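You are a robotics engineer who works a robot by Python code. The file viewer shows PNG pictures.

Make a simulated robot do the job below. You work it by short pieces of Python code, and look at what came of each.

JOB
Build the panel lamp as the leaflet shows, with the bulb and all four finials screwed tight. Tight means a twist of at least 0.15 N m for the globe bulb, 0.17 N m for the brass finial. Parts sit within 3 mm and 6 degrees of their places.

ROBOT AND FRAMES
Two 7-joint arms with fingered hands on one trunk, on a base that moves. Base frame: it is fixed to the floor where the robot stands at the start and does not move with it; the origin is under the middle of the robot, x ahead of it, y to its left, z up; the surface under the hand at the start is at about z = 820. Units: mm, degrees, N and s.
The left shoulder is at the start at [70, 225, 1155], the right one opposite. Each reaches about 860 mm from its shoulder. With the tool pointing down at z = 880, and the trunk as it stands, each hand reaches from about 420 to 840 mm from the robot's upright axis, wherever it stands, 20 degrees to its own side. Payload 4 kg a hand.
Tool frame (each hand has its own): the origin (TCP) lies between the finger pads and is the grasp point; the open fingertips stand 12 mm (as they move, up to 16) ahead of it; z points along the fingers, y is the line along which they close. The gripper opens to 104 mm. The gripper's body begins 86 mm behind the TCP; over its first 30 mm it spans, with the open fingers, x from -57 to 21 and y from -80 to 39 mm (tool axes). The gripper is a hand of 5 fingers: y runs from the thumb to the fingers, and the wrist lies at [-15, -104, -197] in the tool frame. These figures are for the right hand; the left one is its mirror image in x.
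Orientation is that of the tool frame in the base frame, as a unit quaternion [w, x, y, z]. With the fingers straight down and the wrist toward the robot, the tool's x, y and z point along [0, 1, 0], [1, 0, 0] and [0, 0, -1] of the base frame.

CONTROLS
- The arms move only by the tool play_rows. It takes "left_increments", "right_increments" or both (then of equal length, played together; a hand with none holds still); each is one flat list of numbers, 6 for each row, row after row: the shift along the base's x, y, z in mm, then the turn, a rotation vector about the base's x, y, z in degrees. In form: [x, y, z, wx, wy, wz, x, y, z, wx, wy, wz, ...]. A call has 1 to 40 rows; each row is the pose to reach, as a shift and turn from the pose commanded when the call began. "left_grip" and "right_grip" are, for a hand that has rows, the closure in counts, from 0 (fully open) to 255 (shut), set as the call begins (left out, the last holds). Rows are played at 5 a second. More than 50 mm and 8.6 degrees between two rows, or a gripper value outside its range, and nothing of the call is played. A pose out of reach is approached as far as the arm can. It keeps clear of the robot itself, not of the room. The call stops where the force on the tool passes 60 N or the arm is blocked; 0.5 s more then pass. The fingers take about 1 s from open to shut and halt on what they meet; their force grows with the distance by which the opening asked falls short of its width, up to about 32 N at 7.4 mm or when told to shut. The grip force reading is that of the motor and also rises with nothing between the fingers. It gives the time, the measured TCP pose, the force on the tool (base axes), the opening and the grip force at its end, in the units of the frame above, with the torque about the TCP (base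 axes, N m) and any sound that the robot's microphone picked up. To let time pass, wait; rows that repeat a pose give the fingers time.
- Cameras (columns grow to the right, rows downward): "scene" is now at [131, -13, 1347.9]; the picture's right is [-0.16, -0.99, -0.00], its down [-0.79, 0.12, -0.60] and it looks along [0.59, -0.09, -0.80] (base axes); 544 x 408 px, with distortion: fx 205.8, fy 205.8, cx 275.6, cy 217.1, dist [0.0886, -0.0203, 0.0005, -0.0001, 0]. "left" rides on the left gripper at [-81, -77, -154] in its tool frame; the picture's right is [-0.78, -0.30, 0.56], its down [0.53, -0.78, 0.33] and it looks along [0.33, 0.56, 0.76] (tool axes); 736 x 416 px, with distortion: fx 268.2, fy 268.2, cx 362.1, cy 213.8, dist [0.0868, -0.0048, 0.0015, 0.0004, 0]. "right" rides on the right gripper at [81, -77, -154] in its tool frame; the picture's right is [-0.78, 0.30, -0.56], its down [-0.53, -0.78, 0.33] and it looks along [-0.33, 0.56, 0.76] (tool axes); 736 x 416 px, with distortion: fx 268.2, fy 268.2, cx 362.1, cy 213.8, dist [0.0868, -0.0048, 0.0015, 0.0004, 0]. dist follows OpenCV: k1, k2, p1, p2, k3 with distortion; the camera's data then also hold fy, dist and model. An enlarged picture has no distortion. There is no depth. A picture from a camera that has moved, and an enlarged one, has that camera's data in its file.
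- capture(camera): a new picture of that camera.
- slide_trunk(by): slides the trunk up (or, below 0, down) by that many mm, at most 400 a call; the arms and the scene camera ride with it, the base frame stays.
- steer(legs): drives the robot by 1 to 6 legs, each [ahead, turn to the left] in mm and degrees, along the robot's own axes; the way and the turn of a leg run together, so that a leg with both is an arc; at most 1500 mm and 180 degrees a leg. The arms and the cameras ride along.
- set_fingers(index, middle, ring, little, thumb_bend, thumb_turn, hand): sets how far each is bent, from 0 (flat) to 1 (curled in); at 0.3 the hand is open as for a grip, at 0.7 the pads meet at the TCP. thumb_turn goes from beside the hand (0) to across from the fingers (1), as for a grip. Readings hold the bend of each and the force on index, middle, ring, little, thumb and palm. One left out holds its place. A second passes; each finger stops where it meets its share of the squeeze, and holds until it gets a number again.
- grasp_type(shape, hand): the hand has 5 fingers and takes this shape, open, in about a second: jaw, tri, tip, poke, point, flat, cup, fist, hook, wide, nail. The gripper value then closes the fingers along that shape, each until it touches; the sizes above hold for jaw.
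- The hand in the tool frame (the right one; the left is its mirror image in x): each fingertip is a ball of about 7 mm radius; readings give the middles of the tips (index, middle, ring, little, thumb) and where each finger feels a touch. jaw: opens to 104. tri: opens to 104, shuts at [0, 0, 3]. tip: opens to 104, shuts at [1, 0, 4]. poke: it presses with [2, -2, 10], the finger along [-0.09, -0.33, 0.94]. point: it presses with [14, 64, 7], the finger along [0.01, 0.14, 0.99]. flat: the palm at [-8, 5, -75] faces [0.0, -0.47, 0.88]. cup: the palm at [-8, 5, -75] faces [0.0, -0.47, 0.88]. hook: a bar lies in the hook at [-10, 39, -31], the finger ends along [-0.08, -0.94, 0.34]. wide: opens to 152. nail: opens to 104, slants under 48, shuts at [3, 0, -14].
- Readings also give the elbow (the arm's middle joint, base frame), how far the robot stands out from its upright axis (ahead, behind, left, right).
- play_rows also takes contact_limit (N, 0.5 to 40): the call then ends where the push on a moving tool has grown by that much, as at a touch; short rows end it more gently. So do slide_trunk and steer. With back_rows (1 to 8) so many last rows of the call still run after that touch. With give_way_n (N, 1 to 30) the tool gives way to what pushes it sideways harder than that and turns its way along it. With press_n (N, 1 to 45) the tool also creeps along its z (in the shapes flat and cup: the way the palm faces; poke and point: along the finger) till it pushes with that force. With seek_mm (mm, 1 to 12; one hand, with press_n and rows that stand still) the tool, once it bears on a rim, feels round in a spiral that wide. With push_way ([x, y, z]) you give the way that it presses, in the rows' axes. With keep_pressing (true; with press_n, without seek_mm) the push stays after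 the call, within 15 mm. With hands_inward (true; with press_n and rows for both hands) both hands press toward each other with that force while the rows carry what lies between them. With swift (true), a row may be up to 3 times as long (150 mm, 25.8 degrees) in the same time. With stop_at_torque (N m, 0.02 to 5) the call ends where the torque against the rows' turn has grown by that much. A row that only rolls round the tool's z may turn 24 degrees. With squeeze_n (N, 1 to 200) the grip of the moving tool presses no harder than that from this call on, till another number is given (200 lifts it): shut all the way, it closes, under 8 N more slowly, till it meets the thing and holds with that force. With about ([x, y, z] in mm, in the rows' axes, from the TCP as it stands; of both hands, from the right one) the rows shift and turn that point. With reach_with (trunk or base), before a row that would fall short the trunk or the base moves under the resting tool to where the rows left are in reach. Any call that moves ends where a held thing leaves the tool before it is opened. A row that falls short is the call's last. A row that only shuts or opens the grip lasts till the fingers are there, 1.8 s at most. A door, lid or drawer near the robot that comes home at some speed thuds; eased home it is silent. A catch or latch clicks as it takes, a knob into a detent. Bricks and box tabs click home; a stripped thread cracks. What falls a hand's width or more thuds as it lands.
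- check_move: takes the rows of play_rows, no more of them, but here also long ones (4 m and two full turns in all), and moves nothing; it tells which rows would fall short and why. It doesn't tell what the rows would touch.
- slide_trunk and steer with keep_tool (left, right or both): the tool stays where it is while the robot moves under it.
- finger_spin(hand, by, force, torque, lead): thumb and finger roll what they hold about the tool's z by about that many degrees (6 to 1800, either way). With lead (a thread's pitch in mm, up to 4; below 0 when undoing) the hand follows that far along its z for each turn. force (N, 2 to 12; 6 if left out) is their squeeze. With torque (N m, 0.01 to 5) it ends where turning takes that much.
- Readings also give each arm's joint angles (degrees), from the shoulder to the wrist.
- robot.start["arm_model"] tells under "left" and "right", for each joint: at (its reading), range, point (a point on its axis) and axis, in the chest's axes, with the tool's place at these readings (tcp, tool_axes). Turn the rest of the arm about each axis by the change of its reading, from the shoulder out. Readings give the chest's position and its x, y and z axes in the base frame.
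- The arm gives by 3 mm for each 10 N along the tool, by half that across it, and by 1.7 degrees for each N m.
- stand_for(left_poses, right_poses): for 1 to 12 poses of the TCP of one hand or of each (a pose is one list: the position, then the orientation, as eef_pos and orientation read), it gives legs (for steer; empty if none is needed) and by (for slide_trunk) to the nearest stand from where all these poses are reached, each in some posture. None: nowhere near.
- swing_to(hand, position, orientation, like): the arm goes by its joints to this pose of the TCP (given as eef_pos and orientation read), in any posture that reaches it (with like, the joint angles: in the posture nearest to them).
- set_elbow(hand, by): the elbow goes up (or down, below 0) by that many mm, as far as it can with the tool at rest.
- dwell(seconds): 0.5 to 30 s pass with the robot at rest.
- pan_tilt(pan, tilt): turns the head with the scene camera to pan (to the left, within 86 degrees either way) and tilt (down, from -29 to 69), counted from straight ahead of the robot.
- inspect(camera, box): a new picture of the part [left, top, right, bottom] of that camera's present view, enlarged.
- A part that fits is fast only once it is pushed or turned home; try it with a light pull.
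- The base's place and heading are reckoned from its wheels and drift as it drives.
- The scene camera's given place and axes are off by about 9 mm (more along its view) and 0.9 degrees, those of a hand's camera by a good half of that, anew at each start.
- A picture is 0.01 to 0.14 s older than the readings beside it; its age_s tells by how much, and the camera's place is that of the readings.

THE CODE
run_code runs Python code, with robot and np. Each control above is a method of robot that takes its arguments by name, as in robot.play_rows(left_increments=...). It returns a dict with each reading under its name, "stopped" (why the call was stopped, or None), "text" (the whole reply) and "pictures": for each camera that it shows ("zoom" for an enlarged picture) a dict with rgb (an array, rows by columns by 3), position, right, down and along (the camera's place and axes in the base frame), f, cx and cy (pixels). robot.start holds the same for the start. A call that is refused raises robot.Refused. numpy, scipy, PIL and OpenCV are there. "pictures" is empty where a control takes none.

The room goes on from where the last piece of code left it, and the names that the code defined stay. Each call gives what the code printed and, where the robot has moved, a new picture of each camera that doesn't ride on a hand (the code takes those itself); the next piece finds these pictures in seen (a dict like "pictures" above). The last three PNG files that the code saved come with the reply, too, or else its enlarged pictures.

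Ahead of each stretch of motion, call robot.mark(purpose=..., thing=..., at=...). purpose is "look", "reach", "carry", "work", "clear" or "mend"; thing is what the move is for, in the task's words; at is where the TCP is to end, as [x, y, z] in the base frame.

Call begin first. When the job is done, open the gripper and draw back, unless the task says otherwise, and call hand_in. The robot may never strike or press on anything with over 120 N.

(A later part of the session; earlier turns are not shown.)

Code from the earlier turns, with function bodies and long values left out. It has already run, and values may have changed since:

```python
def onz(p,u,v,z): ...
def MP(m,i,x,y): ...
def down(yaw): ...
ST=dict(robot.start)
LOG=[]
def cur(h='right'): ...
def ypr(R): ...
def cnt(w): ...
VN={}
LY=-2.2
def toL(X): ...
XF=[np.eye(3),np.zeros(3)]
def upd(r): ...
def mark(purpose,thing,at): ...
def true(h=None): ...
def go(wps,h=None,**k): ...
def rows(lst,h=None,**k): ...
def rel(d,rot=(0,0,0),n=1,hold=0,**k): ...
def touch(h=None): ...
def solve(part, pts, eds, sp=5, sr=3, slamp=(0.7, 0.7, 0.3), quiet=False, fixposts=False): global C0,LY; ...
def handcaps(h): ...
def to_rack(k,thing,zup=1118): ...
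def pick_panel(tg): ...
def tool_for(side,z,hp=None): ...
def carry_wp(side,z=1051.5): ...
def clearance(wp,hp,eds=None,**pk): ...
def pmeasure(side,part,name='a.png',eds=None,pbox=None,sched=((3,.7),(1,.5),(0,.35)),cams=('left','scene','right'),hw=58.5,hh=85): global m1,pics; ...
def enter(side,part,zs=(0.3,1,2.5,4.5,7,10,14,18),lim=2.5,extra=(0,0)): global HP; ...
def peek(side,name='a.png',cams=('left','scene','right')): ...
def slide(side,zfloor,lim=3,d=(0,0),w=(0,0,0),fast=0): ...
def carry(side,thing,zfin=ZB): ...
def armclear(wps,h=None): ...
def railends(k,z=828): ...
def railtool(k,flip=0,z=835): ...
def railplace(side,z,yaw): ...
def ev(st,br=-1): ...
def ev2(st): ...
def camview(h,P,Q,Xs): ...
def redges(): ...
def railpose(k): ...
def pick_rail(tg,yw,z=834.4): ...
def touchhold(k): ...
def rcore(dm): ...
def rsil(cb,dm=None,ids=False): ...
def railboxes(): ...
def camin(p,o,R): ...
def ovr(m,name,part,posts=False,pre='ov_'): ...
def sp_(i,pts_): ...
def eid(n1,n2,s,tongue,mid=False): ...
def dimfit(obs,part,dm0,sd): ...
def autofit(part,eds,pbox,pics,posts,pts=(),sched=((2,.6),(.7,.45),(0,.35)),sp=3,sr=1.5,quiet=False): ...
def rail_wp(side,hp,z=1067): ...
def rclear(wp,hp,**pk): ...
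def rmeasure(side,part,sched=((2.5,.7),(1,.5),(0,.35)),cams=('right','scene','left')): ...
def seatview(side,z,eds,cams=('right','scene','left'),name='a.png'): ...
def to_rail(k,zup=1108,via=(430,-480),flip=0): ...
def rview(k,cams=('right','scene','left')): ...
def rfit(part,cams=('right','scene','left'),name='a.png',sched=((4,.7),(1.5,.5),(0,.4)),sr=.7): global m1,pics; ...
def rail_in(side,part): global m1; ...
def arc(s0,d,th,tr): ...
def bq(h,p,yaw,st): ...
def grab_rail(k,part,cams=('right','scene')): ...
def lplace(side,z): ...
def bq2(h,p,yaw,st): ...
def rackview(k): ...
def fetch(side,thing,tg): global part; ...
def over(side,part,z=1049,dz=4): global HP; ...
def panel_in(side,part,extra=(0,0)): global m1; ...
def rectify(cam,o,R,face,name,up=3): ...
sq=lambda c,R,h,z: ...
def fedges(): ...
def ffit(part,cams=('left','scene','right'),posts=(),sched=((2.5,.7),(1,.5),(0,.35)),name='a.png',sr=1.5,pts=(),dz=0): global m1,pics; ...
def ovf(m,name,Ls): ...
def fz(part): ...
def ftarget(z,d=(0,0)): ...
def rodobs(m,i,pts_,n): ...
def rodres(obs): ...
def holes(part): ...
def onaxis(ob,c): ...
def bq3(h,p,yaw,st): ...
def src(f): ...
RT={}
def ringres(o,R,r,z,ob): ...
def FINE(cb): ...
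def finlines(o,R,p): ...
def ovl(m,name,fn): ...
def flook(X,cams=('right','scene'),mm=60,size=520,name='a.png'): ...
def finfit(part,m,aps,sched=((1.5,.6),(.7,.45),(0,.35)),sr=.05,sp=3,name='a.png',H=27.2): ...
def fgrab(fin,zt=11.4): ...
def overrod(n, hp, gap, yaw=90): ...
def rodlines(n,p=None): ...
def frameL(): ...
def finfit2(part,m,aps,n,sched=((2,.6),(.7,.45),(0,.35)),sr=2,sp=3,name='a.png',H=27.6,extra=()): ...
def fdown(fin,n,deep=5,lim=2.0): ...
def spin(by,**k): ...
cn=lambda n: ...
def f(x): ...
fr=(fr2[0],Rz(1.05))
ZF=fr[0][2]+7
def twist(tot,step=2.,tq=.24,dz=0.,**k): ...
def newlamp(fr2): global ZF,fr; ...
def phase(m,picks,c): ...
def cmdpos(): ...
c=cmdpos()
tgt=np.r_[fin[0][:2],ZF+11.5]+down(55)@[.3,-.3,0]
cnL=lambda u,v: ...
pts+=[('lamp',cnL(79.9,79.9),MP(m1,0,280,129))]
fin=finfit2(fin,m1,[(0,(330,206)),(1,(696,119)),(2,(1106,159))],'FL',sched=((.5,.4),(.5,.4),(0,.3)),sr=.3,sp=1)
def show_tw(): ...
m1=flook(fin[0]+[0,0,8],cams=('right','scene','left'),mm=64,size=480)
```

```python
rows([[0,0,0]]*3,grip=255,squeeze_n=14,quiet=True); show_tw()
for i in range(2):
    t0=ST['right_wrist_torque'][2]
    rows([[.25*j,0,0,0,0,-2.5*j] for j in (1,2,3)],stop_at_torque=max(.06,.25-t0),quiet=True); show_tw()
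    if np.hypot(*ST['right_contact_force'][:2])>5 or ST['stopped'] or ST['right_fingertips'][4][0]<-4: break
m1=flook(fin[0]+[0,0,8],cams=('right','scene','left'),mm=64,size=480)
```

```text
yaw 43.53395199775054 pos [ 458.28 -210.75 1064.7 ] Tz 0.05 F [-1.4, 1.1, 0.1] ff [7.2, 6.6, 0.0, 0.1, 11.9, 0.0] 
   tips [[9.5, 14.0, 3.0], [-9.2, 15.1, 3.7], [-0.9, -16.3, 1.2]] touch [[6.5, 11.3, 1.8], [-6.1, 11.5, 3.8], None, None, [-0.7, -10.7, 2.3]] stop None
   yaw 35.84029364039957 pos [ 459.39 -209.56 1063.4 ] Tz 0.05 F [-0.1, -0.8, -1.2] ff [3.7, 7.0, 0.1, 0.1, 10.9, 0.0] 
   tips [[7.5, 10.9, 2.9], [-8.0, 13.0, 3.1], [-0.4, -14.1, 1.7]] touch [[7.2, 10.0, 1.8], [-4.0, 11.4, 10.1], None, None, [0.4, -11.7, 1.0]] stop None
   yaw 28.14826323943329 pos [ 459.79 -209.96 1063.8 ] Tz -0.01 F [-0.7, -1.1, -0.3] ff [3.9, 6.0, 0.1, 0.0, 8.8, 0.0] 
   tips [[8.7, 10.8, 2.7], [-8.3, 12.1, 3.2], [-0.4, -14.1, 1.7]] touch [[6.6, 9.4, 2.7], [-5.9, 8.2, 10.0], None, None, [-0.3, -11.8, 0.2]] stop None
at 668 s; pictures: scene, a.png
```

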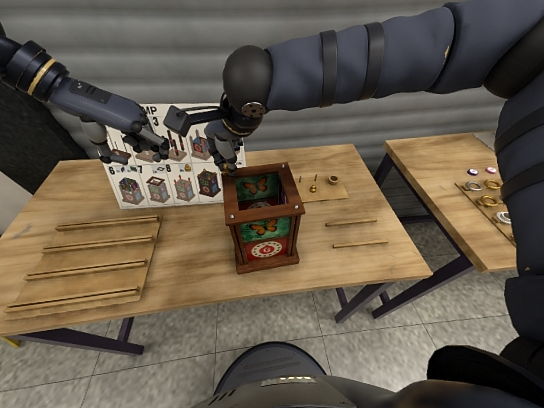

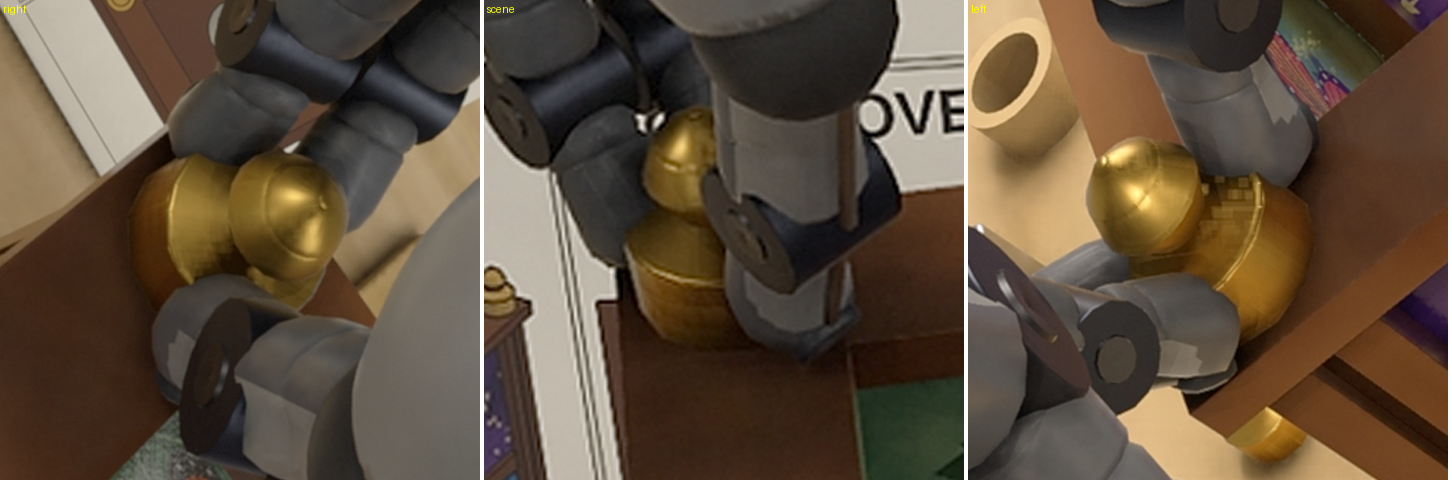

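```python
for l in LOG[-7:]: print(l['t'],l['right_opening'],l['right_grasp_force'],l['right_finger forces'],l['right_wrist_torque'],l['right_contact_force'],l['right_bend'],[k for k in l if 'sound' in k.lower() or 'hear' in k.lower()])
print({k for l in LOG for k in l})
print([ (l['t'],[x for x in l['text'].split('\n') if 'sound' in x.lower()]) for l in LOG if 'sound' in l.get('text','').lower()])
mprev=m1
m1=flook(fin[0]+[0,0,6],cams=('right','left'),mm=36,size=720)
```

```text
660.9 40.3 0.0 [0.0, 0.0, 0.1, 0.0, 0.0, 0.1] [-0.03, 0.0, 0.0] [0.0, -0.4, 0.2] [0.55, 0.55, 0.95, 0.96, 0.54, 1.0] []
663.1 17.3 7.1 [3.4, 3.7, 0.0, 0.1, 5.8, 0.0] [-0.01, -0.02, 0.02] [0.5, 0.1, -0.4] [0.64, 0.64, 1.0, 1.0, 0.63, 1.0] []
664.1 16.6 6.9 [3.2, 3.3, 0.0, 0.0, 5.8, 0.1] [0.0, 0.02, 0.03] [-1.4, 0.5, 0.4] [0.64, 0.64, 1.0, 1.0, 0.63, 1.0] []
665.0 17.4 9.4 [5.1, 4.6, 0.0, 0.0, 8.4, 0.0] [0.0, 0.0, 0.1] [-2.6, 0.8, -0.4] [0.65, 0.64, 1.0, 1.0, 0.63, 1.0] []
665.8 17.4 14.7 [7.2, 6.6, 0.0, 0.1, 11.9, 0.0] [-0.01, -0.02, 0.05] [-1.4, 1.1, 0.1] [0.65, 0.64, 1.0, 1.0, 0.63, 1.0] []
667.3 15.2 14.2 [3.7, 7.0, 0.1, 0.1, 10.9, 0.0] [0.06, -0.06, 0.05] [-0.1, -0.8, -1.2] [0.68, 0.66, 1.0, 1.0, 0.64, 1.0] []
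668.4 12.7 10.7 [3.9, 6.0, 0.1, 0.0, 8.8, 0.0] [0.01, -0.06, -0.01] [-0.7, -1.1, -0.3] [0.68, 0.67, 1.0, 1.0, 0.64, 1.0] []
{'right_shape', 'left_elbow', 'chest axes', 'right_wrist_torque', 'left_orientation', 'robot x, y, heading', 'stopped in row 6 (left hand)', 'head pan, tilt', 'fingers rolled', 'right_grasp_force', 't', 'left_contact_force', 'left_eef_pos', 'left_opening', 'trunk travel left (down, up)', 'right_mean force', 'left_shape', 'left_wrist_torque', 'left_bend', 'left_touch', 'stopped in row 39 (left hand)', 'left_finger forces', 'right_opening', 'left_joint angles', 'stopped in row 4 (right hand)', 'right_finger forces', 'strokes', 'left_grasp_force', 'stopped in row 19 (left hand)', 'right_orientation', 'left_fingertips', 'stopped in row 18 (left hand)', 'left_mean force', 'stopped in row 7 (right hand)', 'chest position', 'stopped', "right joints allow a turn about the tool's z of", 'stopped in row 20 (right hand)', 'stopped in row 7 (left hand)', "left joints allow a turn about the tool's z of", 'right_bend', 'right_touch', 'right_joint angles', 'stopped in row 8 (right hand)', 'right_eef_pos', 'text', 'right_fingertips', 'right_elbow', 'right_contact_force', 'stands out'}
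[]
at 668 s; pictures: a.png
```

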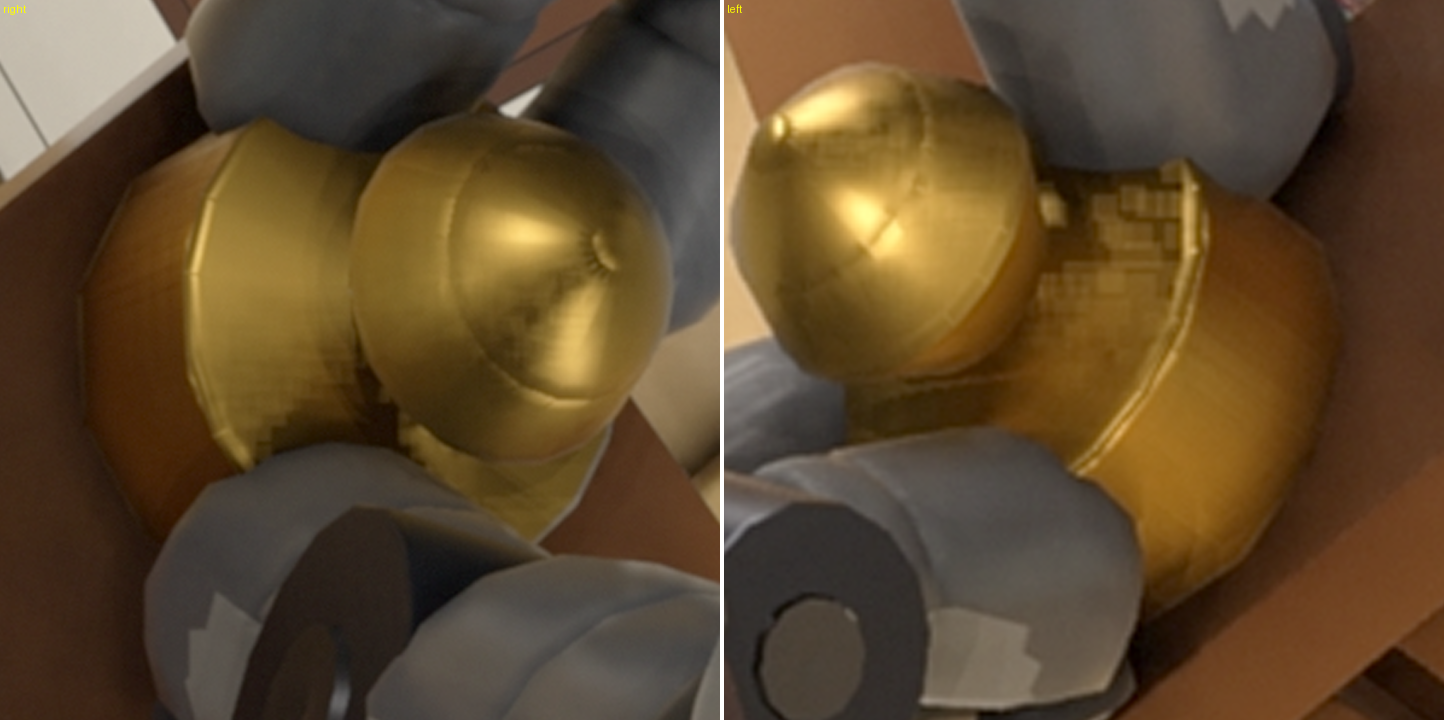

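```python
fin=finfit2(fin,m1,[(0,(603,252)),(1,(781,126))],'FL',sched=((2,.6),(1,.5),(.5,.4),(0,.3)),sr=.3,sp=1)
def vang(m,picks,c,dz=0):
    out=[]
    for i,q in picks:
        X=onz(*MP(m,i,*q),c[2]+dz)-c; out.append((round(np.degrees(np.arctan2(X[1],X[0]))%360,1),round(np.hypot(*X[:2]),2)))
    print(out)
vang(m1,[(1,(1322,248)),(1,(1340,335)),(1,(1312,450)),(1,(1245,560)),(0,(128,186)),(0,(80,298)),(0,(86,425)),(0,(150,530))],fin[0])
vang(m1,[(1,(1190,160)),(1,(1203,240)),(1,(1178,350)),(0,(212,195)),(0,(190,275)),(0,(193,372)),(0,(222,440))],fin[0],10.2)
print(fin[0][2]-ZF)
```

```text
lamp [ 396.14 -275.33] 1.74 posts {'FL': [-0.0, -0.0, -0.0], 'FR': [0.0, 0.0, -0.0], 'NL': [0.0, -0.0, 0.0], 'NR': [-0.0, -0.0, -0.0]} 
 views [('left', [-0.44, 0.59, -0.25, -0.07, 0.07, 0.0]), ('right', [-0.62, -1.22, -0.4, 0.0, 0.0, 0.0])]
 pts res [0.16 0.08]
 edges {('left', 'part'): (26, 0.07), ('left', 'lamp'): (401, 0.07), ('right', 'part'): (65, 0.13), ('right', 'lamp'): (42, 0.07)}
finial [ 458.9  -209.59 1053.53] from rod tip [-0.08 -0.5  -7.47] tilt [-1.1 -0.1] in tool [ 0.25 -0.01 12.  ] TCP [ 459.03 -209.9  1065.53]
[(np.float64(187.5), np.float64(11.78)), (np.float64(159.6), np.float64(11.62)), (np.float64(129.0), np.float64(11.69)), (np.float64(99.5), np.float64(12.34)), (np.float64(102.0), np.float64(12.12)), (np.float64(131.5), np.float64(12.08)), (np.float64(160.0), np.float64(12.19)), (np.float64(187.7), np.float64(11.84))]
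[(np.float64(183.8), np.float64(11.39)), (np.float64(158.3), np.float64(11.34)), (np.float64(129.2), np.float64(11.64)), (np.float64(115.6), np.float64(11.45)), (np.float64(135.4), np.float64(11.53)), (np.float64(157.1), np.float64(11.78)), (np.float64(173.2), np.float64(11.63))]
-0.017236535617939808
at 668 s; pictures: ov_a.png
```

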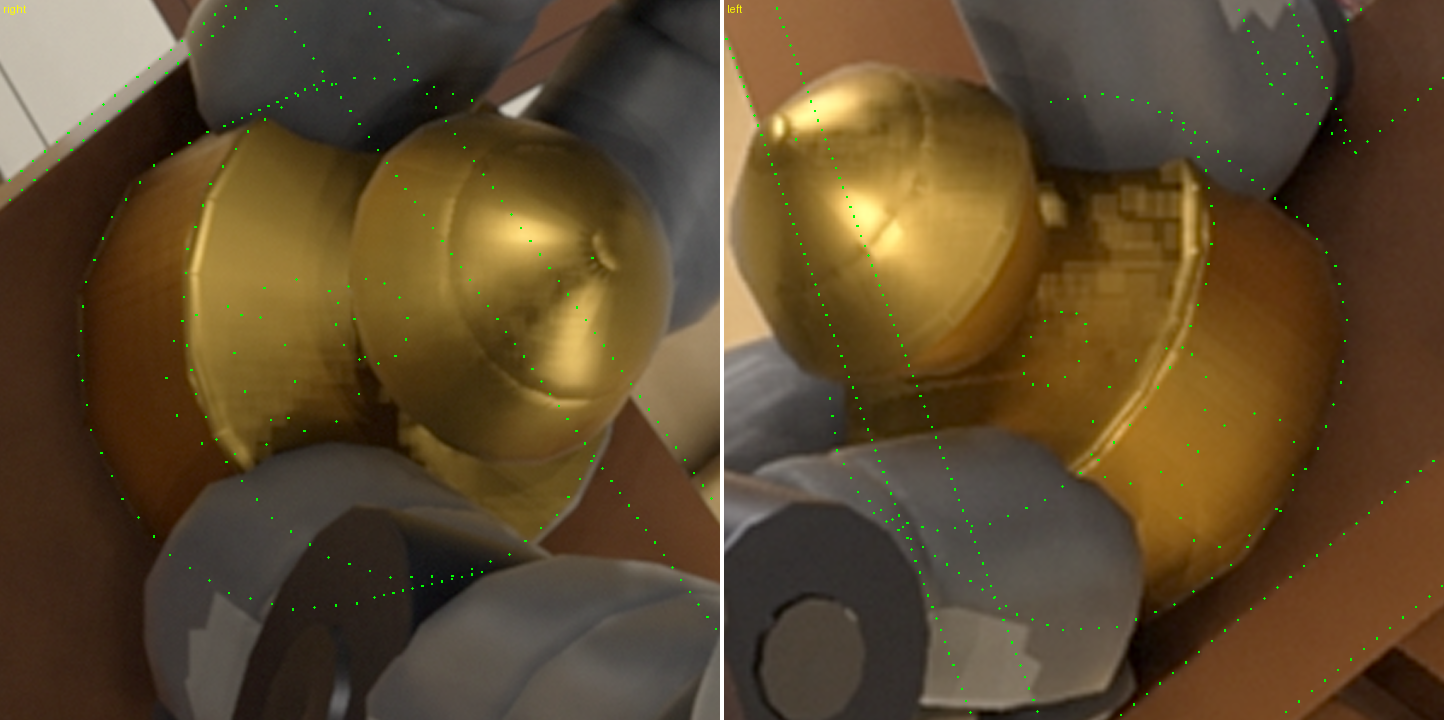

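```python
mark('work','brass finial',true()[0])
rows([[0,0,0]]*2,grip=cnt(24),quiet=True); show_tw()
rows([[0,0,0]]*3,grip=255,squeeze_n=10,quiet=True); show_tw(); print(ST['right_grasp_force'],ST['right_opening'])
```

```text
yaw 28.14826323943329 pos [ 459.69 -209.56 1065.4 ] Tz -0.02 F [-0.2, -0.5, -0.4] ff [0.0, 0.0, 0.0, 0.0, 0.5, 0.1] 
   tips [[8.6, 17.5, 4.0], [-7.8, 18.8, 4.1], [1.1, -20.3, 2.7]] touch [None, None, None, None, [4.5, -23.0, 11.6]] stop None
   yaw 28.14826323943329 pos [ 459.18 -210.36 1064.8 ] Tz -0.01 F [-5.1, -3.8, 1.1] ff [3.3, 2.0, 0.1, 0.0, 4.7, 0.0] 
   tips [[8.6, 11.2, 2.7], [-9.8, 11.6, 5.1], [-1.0, -14.2, 2.1]] touch [[8.4, 9.8, 3.1], [-6.2, 10.3, 10.1], None, None, [0.2, -11.1, 1.0]] stop None
9.8 12.5
at 672 s; pictures: scene
```

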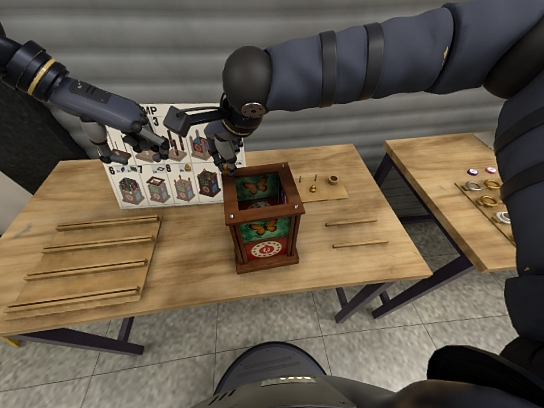

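```python
print(LOG[-1].get('right_mean force'))
r=upd(robot.dwell(seconds=0.5)); show_tw(); print(r['right_mean force'],r['right_grasp_force'],r['right_opening'],r['right_wrist_torque'])
m1=flook(fin[0]+[0,0,6],cams=('right','scene','left'),mm=56,size=480)
```

```text
[-1.2, -1.21, 0.46]
   yaw 28.14826323943329 pos [ 458.39 -209.95 1064.8 ] Tz -0.04 F [-0.9, -1.1, -0.6] ff [2.6, 4.3, 0.0, 0.0, 7.0, 0.0] 
   tips [[9.3, 11.1, 4.4], [-9.6, 13.4, 4.1], [-0.8, -13.8, 3.5]] touch [[7.2, 9.9, 2.4], [-4.7, 10.3, 10.8], None, None, [-0.1, -11.7, 2.4]] stop None
[-0.97, -2.07, 0.96] 7.1 10.3 [0.04, -0.06, -0.04]
at 673 s; pictures: scene, a.png
```

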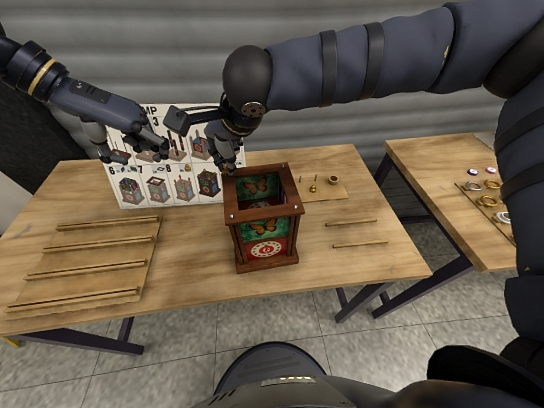

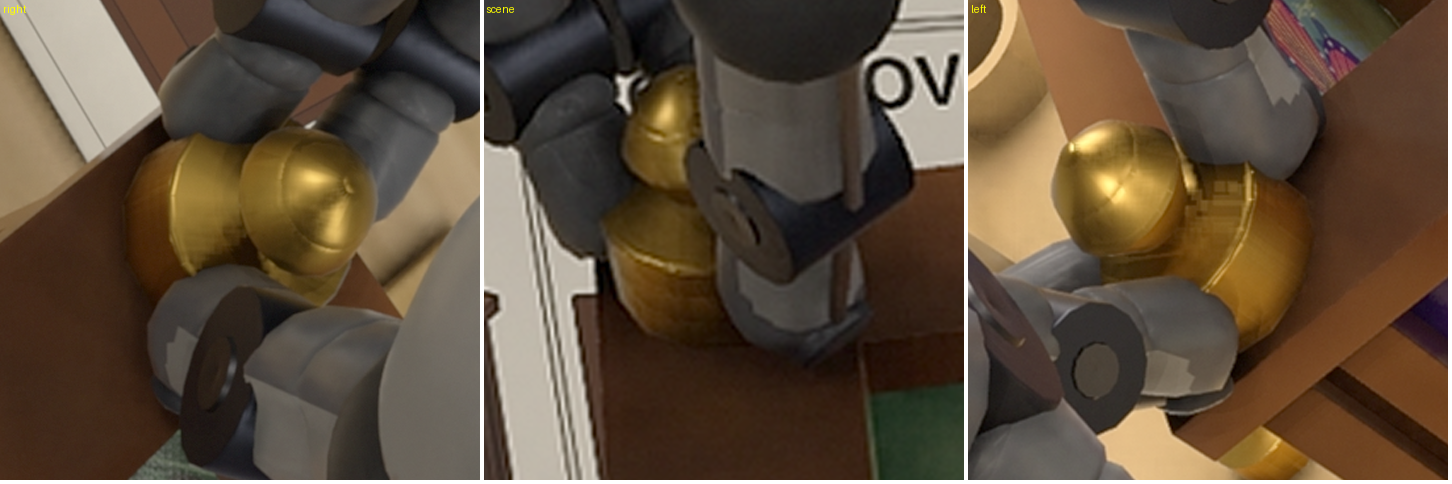

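```python
mark('mend','brass finial',true()[0]+[0,0,1.3])
rows([[0,0,0],[0,0,1.3],[0,0,1.3]],grip=cnt(24),quiet=True); show_tw()
rows([[0,0,0]]*3,grip=255,squeeze_n=10,quiet=True); show_tw(); print(ST['right_grasp_force'],ST['right_opening'],ST['right_mean force'])
```

```text
yaw 28.14826323943329 pos [ 459.49 -209.66 1064.8 ] Tz -0.03 F [-0.4, -0.7, 0.1] ff [0.1, 0.0, 0.0, 0.0, 0.1, 0.1] 
   tips [[9.3, 18.6, 3.8], [-9.1, 20.1, 3.6], [-0.1, -20.0, 2.1]] touch None stop None
   yaw 28.246937105472878 pos [ 459.39 -209.96 1064.5 ] Tz 0.03 F [-1.8, 0.0, -2.2] ff [5.1, 3.7, 0.0, 0.0, 8.3, 0.1] 
   tips [[7.7, 11.9, 4.6], [-9.9, 13.2, 2.6], [0.4, -14.0, 1.5]] touch [[6.7, 10.8, 2.6], [-6.2, 9.8, 9.9], None, None, [-0.5, -10.8, 2.1]] stop None
10.2 14.1 [-0.72, 0.05, -0.16]
at 679 s; pictures: scene
```

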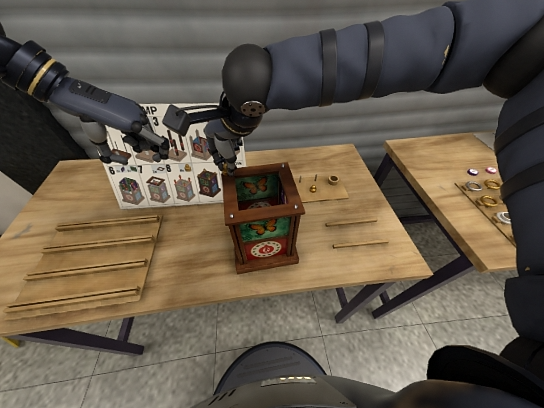

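```python
mark('work','brass finial',true()[0])
rows([[0,0,0,0,0,-6*j] for j in range(1,6)],stop_at_torque=.22,quiet=True); show_tw(); print(ST['right_grasp_force'],ST['right_opening'],ST['t'])
m1=flook(fin[0]+[0,0,6],cams=('right','scene','left'),mm=56,size=480)
```

```text
yaw -1.6433310822027936 pos [ 460.29 -209.77 1070.9 ] Tz 0.11 F [0.3, 0.8, 3.4] ff [7.5, 4.8, 0.0, 0.0, 10.4, 0.1] 
   tips [[8.8, 9.1, 2.6], [-8.7, 11.5, 4.9], [-4.2, -11.0, 1.8]] touch [[5.7, 9.1, 8.2], [-5.1, 10.3, 11.4], None, None, [-1.6, -7.9, 0.7]] stop None
9.9 8.8 680.0
at 680 s; pictures: scene, a.png
```

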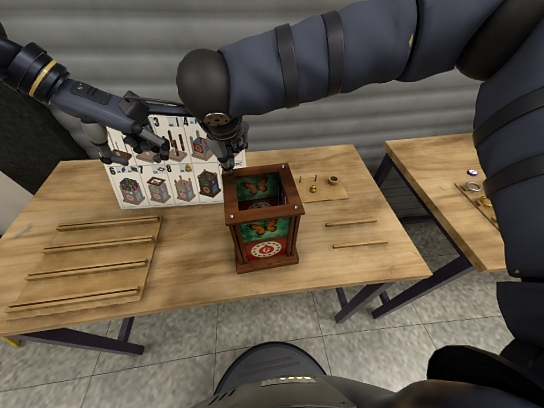

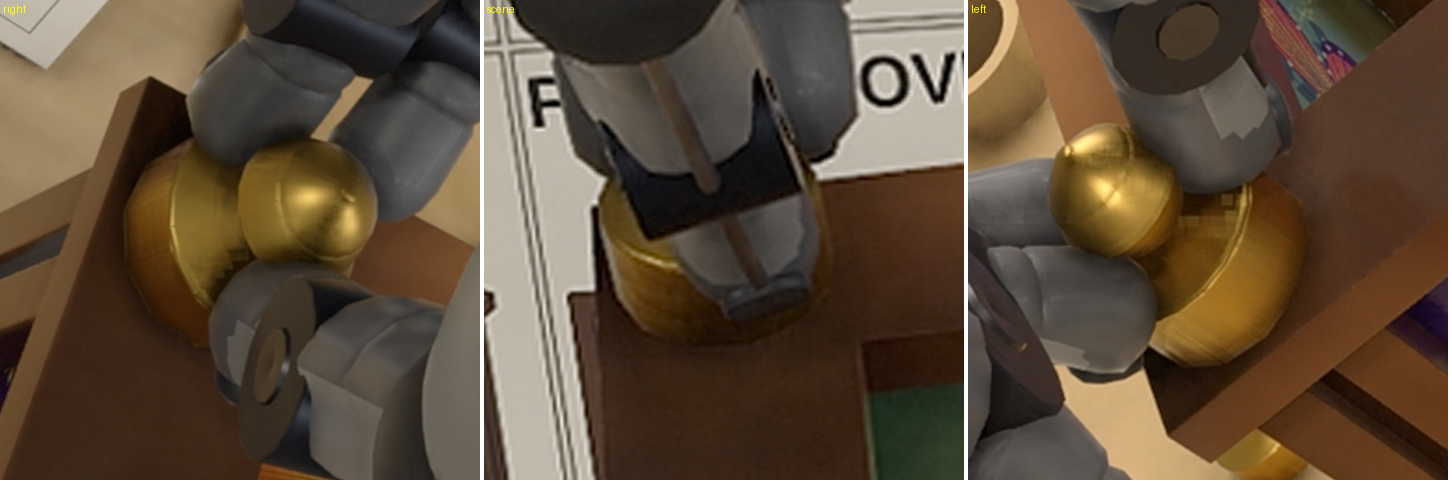

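```python
print(cmdpos())
for i in range(2):
    r=upd(robot.dwell(seconds=0.7)); show_tw(); print(r['right_mean force'],r['right_grasp_force'],r['right_opening'],r['right_wrist_torque'],r['right_joint angles'],r['chest position'])
```

```text
[ 459.88 -209.21 1067.18]
   yaw -1.6433310822028027 pos [ 460.68 -210.27 1070.2 ] Tz 0.11 F [0.0, -0.2, 3.6] ff [9.3, 5.1, 0.0, 0.0, 11.1, 0.0] 
   tips [[8.8, 9.1, 2.6], [-8.7, 11.5, 4.9], [-2.9, -12.3, 2.5]] touch [[7.2, 9.4, 7.3], [-3.7, 10.2, 10.9], None, None, [-0.7, -7.4, 0.6]] stop None
[0.09, 0.74, 3.28] 10.5 9.4 [0.07, -0.1, 0.11] [114.1, 13.5, -103.2, 103.7, 73.2, -78.1, 94.7] [-57.8, -233.1, 1194.8]
   yaw -1.6433310822028027 pos [ 460.58 -210.37 1070.2 ] Tz 0.14 F [0.3, 0.9, 3.2] ff [9.6, 4.9, 0.1, 0.0, 11.7, 0.1] 
   tips [[8.8, 9.1, 2.6], [-8.7, 11.5, 4.9], [-2.9, -12.3, 2.5]] touch [[6.5, 9.3, 8.4], [-3.8, 10.1, 10.8], None, None, [-1.2, -8.5, 0.8]] stop None
[-0.07, -0.27, 3.08] 9.8 9.1 [0.12, -0.12, 0.14] [114.1, 13.5, -103.2, 103.7, 73.2, -78.0, 94.6] [-57.9, -233.2, 1194.8]
at 681 s; pictures: scene
```

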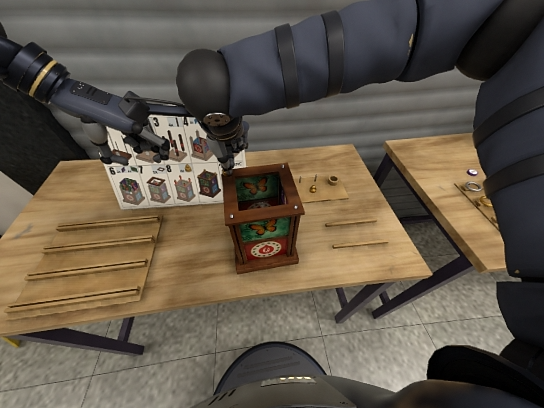

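```python
mark('work','brass finial',true()[0])
rows([[0,0,0]]*4,press_n=14,keep_pressing=True,quiet=True); show_tw(); print(ST['right_grasp_force'],ST['right_opening'],ST['t'],ST['right_mean force'],ST['right_wrist_torque'])
m1=flook(fin[0]+[0,0,6],cams=('right','scene','left'),mm=56,size=480)
```

```text
yaw -1.805398769385599 pos [ 460.78 -210.48 1069.8 ] Tz 0.13 F [0.3, -0.8, 13.6] ff [11.2, 5.8, 0.0, 0.1, 13.9, 0.0] 
   tips [[8.8, 9.1, 2.6], [-8.7, 11.5, 4.9], [-2.8, -12.0, 1.6]] touch [[7.0, 9.2, 7.6], [-4.9, 8.8, 10.5], None, None, [-1.9, -9.2, 2.4]] stop None
10.0 9.7 682.5 [0.94, -1.26, 10.88] [0.08, -0.16, 0.13]
at 683 s; pictures: scene, a.png
```

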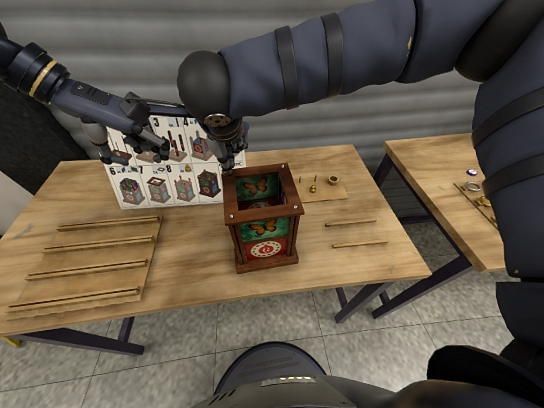

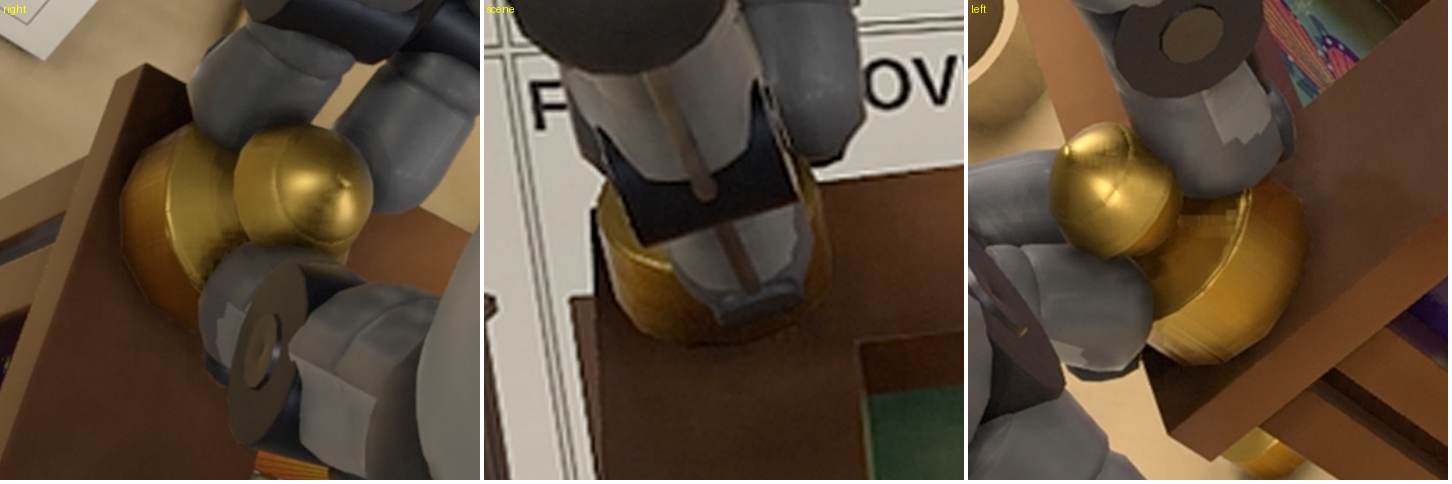

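```python
try:
    rows([[0,0,0]]*2+[[0,0,0,0,0,-3*j] for j in range(1,6)],press_n=22,stop_at_torque=.11,quiet=True); show_tw(); print(ST['right_grasp_force'],ST['right_opening'],ST['t'],ST['right_wrist_torque'])
    m1=flook(fin[0]+[0,0,6],cams=('right','scene','left'),mm=56,size=480)
except robot.Refused as e: print('refused',e)
```

```text
yaw -16.931070657981703 pos [ 460.91 -207.68 1069.2 ] Tz 0.13 F [1.9, 2.8, 22.1] ff [17.4, 6.5, 0.0, 0.0, 16.4, 0.1] 
   tips [[8.4, 8.2, 3.2], [-9.6, 13.5, 4.6], [-7.1, -10.1, 1.9]] touch [[7.1, 8.0, 8.2], [-5.0, 11.2, 9.4], None, None, [-6.2, -8.9, 0.9]] stop None
9.9 11.3 684.4 [0.07, -0.14, 0.13]
at 684 s; pictures: scene, a.png
```

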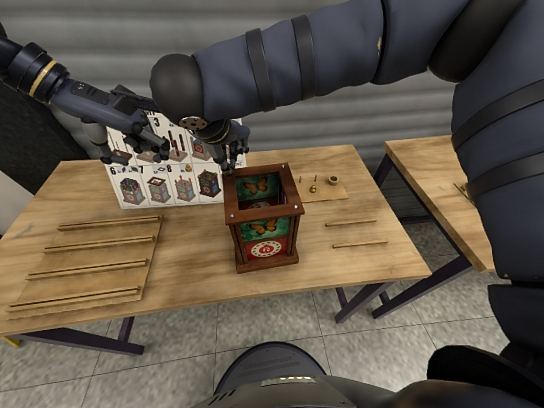

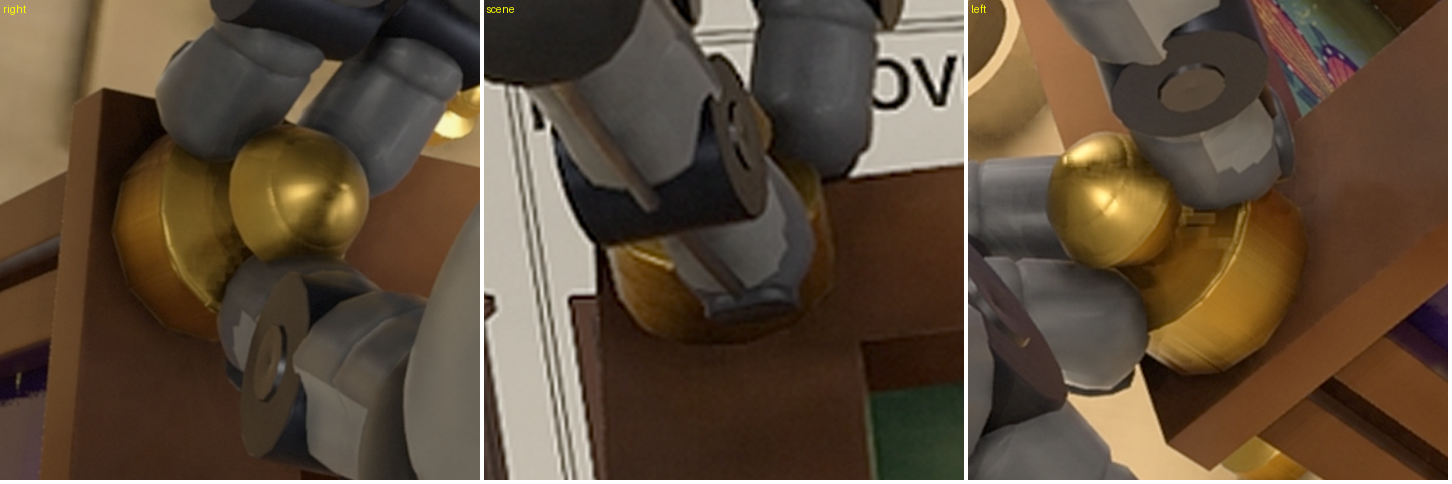

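```python
print(ST['right_bend'])
r=upd(robot.set_fingers(hand='right',thumb_turn=0.93)); show_tw(); print(r['right_bend'],r['right_grasp_force'],r['right_opening'],r['right_wrist_torque'],r['t'])
m1=flook(fin[0]+[0,0,6],cams=('right','scene','left'),mm=56,size=480)
```

```text
[0.7, 0.66, 1.0, 1.0, 0.66, 1.0]
   yaw -17.091466656647547 pos [ 461.11 -207.88 1069.3 ] Tz 0.11 F [1.7, 2.1, 21.1] ff [17.3, 4.3, 0.0, 0.0, 14.5, 0.0] 
   tips [[8.4, 8.2, 3.2], [-9.6, 13.5, 4.6], [-7.2, -10.7, 1.4]] touch [[6.7, 7.3, 7.4], [-5.1, 10.4, 8.7], None, None, [-6.0, -8.4, 2.0]] stop None
[0.7, 0.66, 1.0, 1.0, 0.66, 1.0] 18.3 9.5 [0.05, -0.07, 0.11] 685.3
at 685 s; pictures: scene, a.png
```

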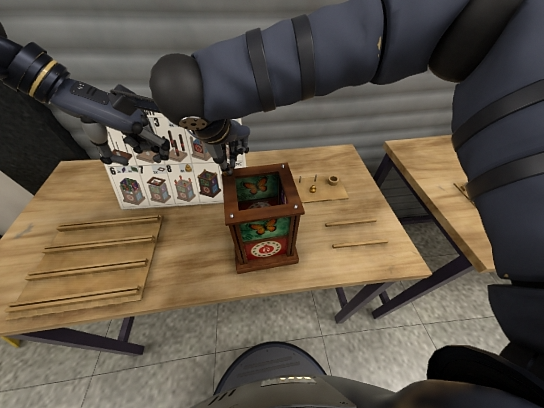

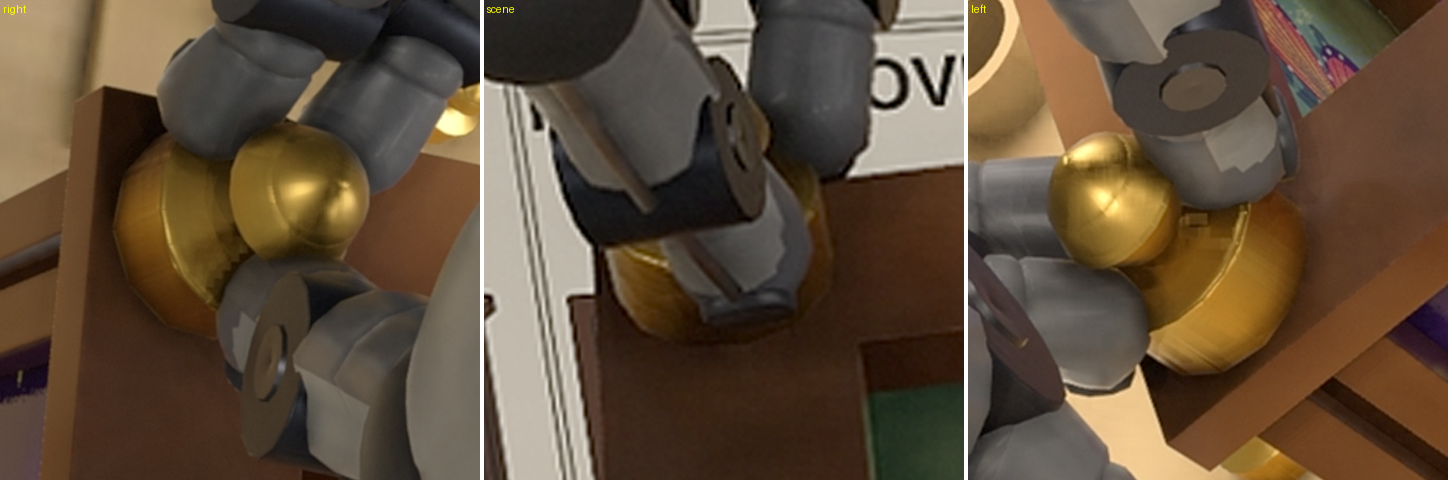

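```python
c=cmdpos(); print(c)
mark('mend','brass finial',np.r_[fin[0][:2],ZF+18])
rows([[0,0,(1070.5-c[2])*k] for k in(.5,1)],quiet=True); show_tw()
c=cmdpos(); Q=cur('right')[1]
tgt=np.r_[fin[0][:2],ZF+17.5]+down(75)@[.7,0,0]
y0=ypr(Q)[0]
wps=[(c+[0,0,1],Q),(tgt+[0,0,1],down(y0+45)),(tgt,down(75))]
rows([[0,0,0]]*2,grip=cnt(44),squeeze_n=12,quiet=True)
go(wps[1:],base=(c,Q),w=8,hold=1); touch()
r=upd(robot.set_fingers(hand='right',thumb_turn=0.92)); show_tw(); print(r['right_bend'])
m1=flook(fin[0]+[0,0,8],cams=('right','scene','left'),mm=64,size=480)
```

```text
[ 460.34 -209.57 1054.3 ]
   yaw -16.9310706579817 pos [ 460.88 -210.98 1072.8 ] Tz 0.05 F [1.1, -1.0, 0.3] ff [6.5, 2.2, 0.1, 0.1, 5.4, 0.0] 
   tips [[8.8, 9.3, 4.0], [-9.1, 9.8, 2.7], [-1.6, -12.5, 3.3]] touch [[8.1, 6.6, 6.0], [-5.0, 8.2, 10.6], None, None, [-0.7, -8.3, 1.0]] stop None
t=691.5 stop=None pos=[ 457.21 -208.43 1070.6 ] ypr=[74.85 -0.2   0.26] F=[-0.4, -0.5, -0.1] T=[0.02, 0.03, 0.02] open=43.1 gf=0.1 ff=[0.0, 0.1, 0.0, 0.0, 0.0, 0.1] q=[99, 26, -89, 93, 104, -58, -9] chest=1194.8
   > right joints allow a turn about the tool's z of: [190.0, -100.0]
['right_fingertips: [[8.7, 28.7, 4.7], [-9.1, 29.1, 3.7], [-25.4, -6.4, -55.4], [-35.6, -8.4, -61.7], [-0.2, -30.1, 2.6]]']
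   yaw 74.85168104276978 pos [ 457.21 -208.23 1070.6 ] Tz 0.0 F [-0.2, -0.1, -0.1] ff [0.0, 0.0, 0.1, 0.1, 0.1, 0.0] 
   tips [[8.7, 28.7, 4.7], [-9.1, 29.1, 3.7], [11.3, -31.1, 3.2]] touch None stop None
[0.53, 0.53, 0.95, 0.96, 0.53, 0.94]
at 692 s; pictures: scene, a.png
```

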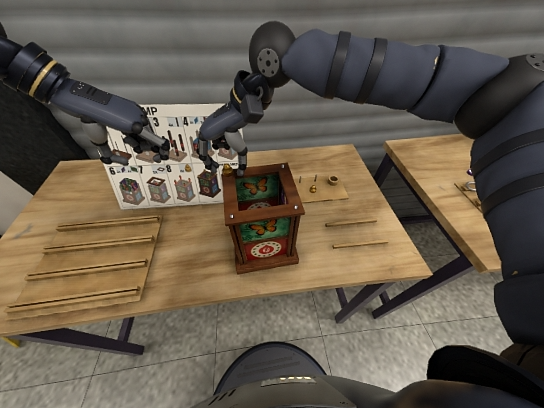

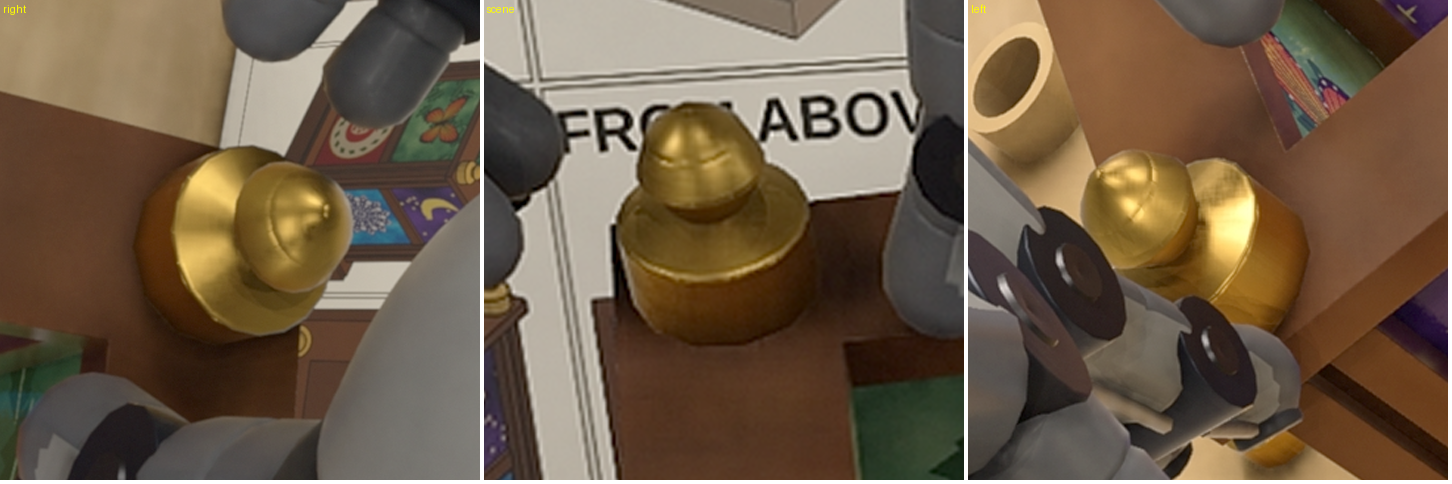

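```python
fr2=ffit(fr,cams=('left','scene','right'),name='c.png'); newlamp(fr2)
fin=(np.r_[RT['FL'][:2],ZF],np.eye(3))
fin=finfit2(fin,m1,[(0,(326,211)),(1,(690,112)),(2,(1101,172))],'FL',sched=((1,.5),(.7,.5),(.5,.4),(0,.3)),sr=.3,sp=1); print(cmdpos())
```

```text
lamp [ 396.14 -275.33] 1.74 posts {'FL': [-0.0, -0.0, -0.0], 'FR': [0.0, 0.0, -0.0], 'NL': [0.0, -0.0, 0.0], 'NR': [-0.0, -0.0, -0.0]} 
 views [('left', [-0.68, 0.64, 0.24, -0.04, 0.05, -0.04]), ('right', [0.09, 0.78, 0.04, 0.01, -0.01, 0.04]), ('scene', [0.04, -0.09, -0.02, -0.0, -0.0, -0.0])]
 edges {('left', 'part'): (543, 0.07), ('right', 'part'): (189, 0.04), ('scene', 'part'): (819, 0.15)}
frame [ 396.1  -275.8  1046.55] [-0.05  0.1   1.14] hold [ 42.18 -80.05  24.35]
part in lamp [  -0.06   -0.47 1046.55] rot [-0.05  0.1  -0.6 ]
lamp [ 396.25 -274.8 ] 1.23 posts {'FL': [-0.0, -0.0, -0.0], 'FR': [0.0, 0.0, -0.0], 'NL': [0.0, -0.0, 0.0], 'NR': [-0.0, -0.0, -0.0]} 
 views [('left', [-0.71, 0.58, 0.55, 0.03, -0.03, -0.05]), ('right', [0.08, 0.85, -0.02, 0.02, -0.01, 0.09]), ('scene', [-0.06, -0.11, -0.01, 0.0, -0.01, -0.01])]
 pts res [ 52.76  56.67 166.69]
 edges {('left', 'part'): (22, 0.07), ('left', 'lamp'): (1623, 0.07), ('right', 'part'): (119, 0.09), ('right', 'lamp'): (488, 0.02), ('scene', 'part'): (29, 0.11), ('scene', 'lamp'): (2266, 0.14)}
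finial [ 459.55 -208.76 1054.34] from rod tip [-0.11  0.36 -6.66] tilt [-0.  -0.2] in tool [-1.78  1.01 16.05] TCP [ 457.63 -209.23 1070.4 ]
[ 457.85 -209.28 1071.32]
at 692 s; pictures: scene, c.png, ov_c.png, ov_a.png
```

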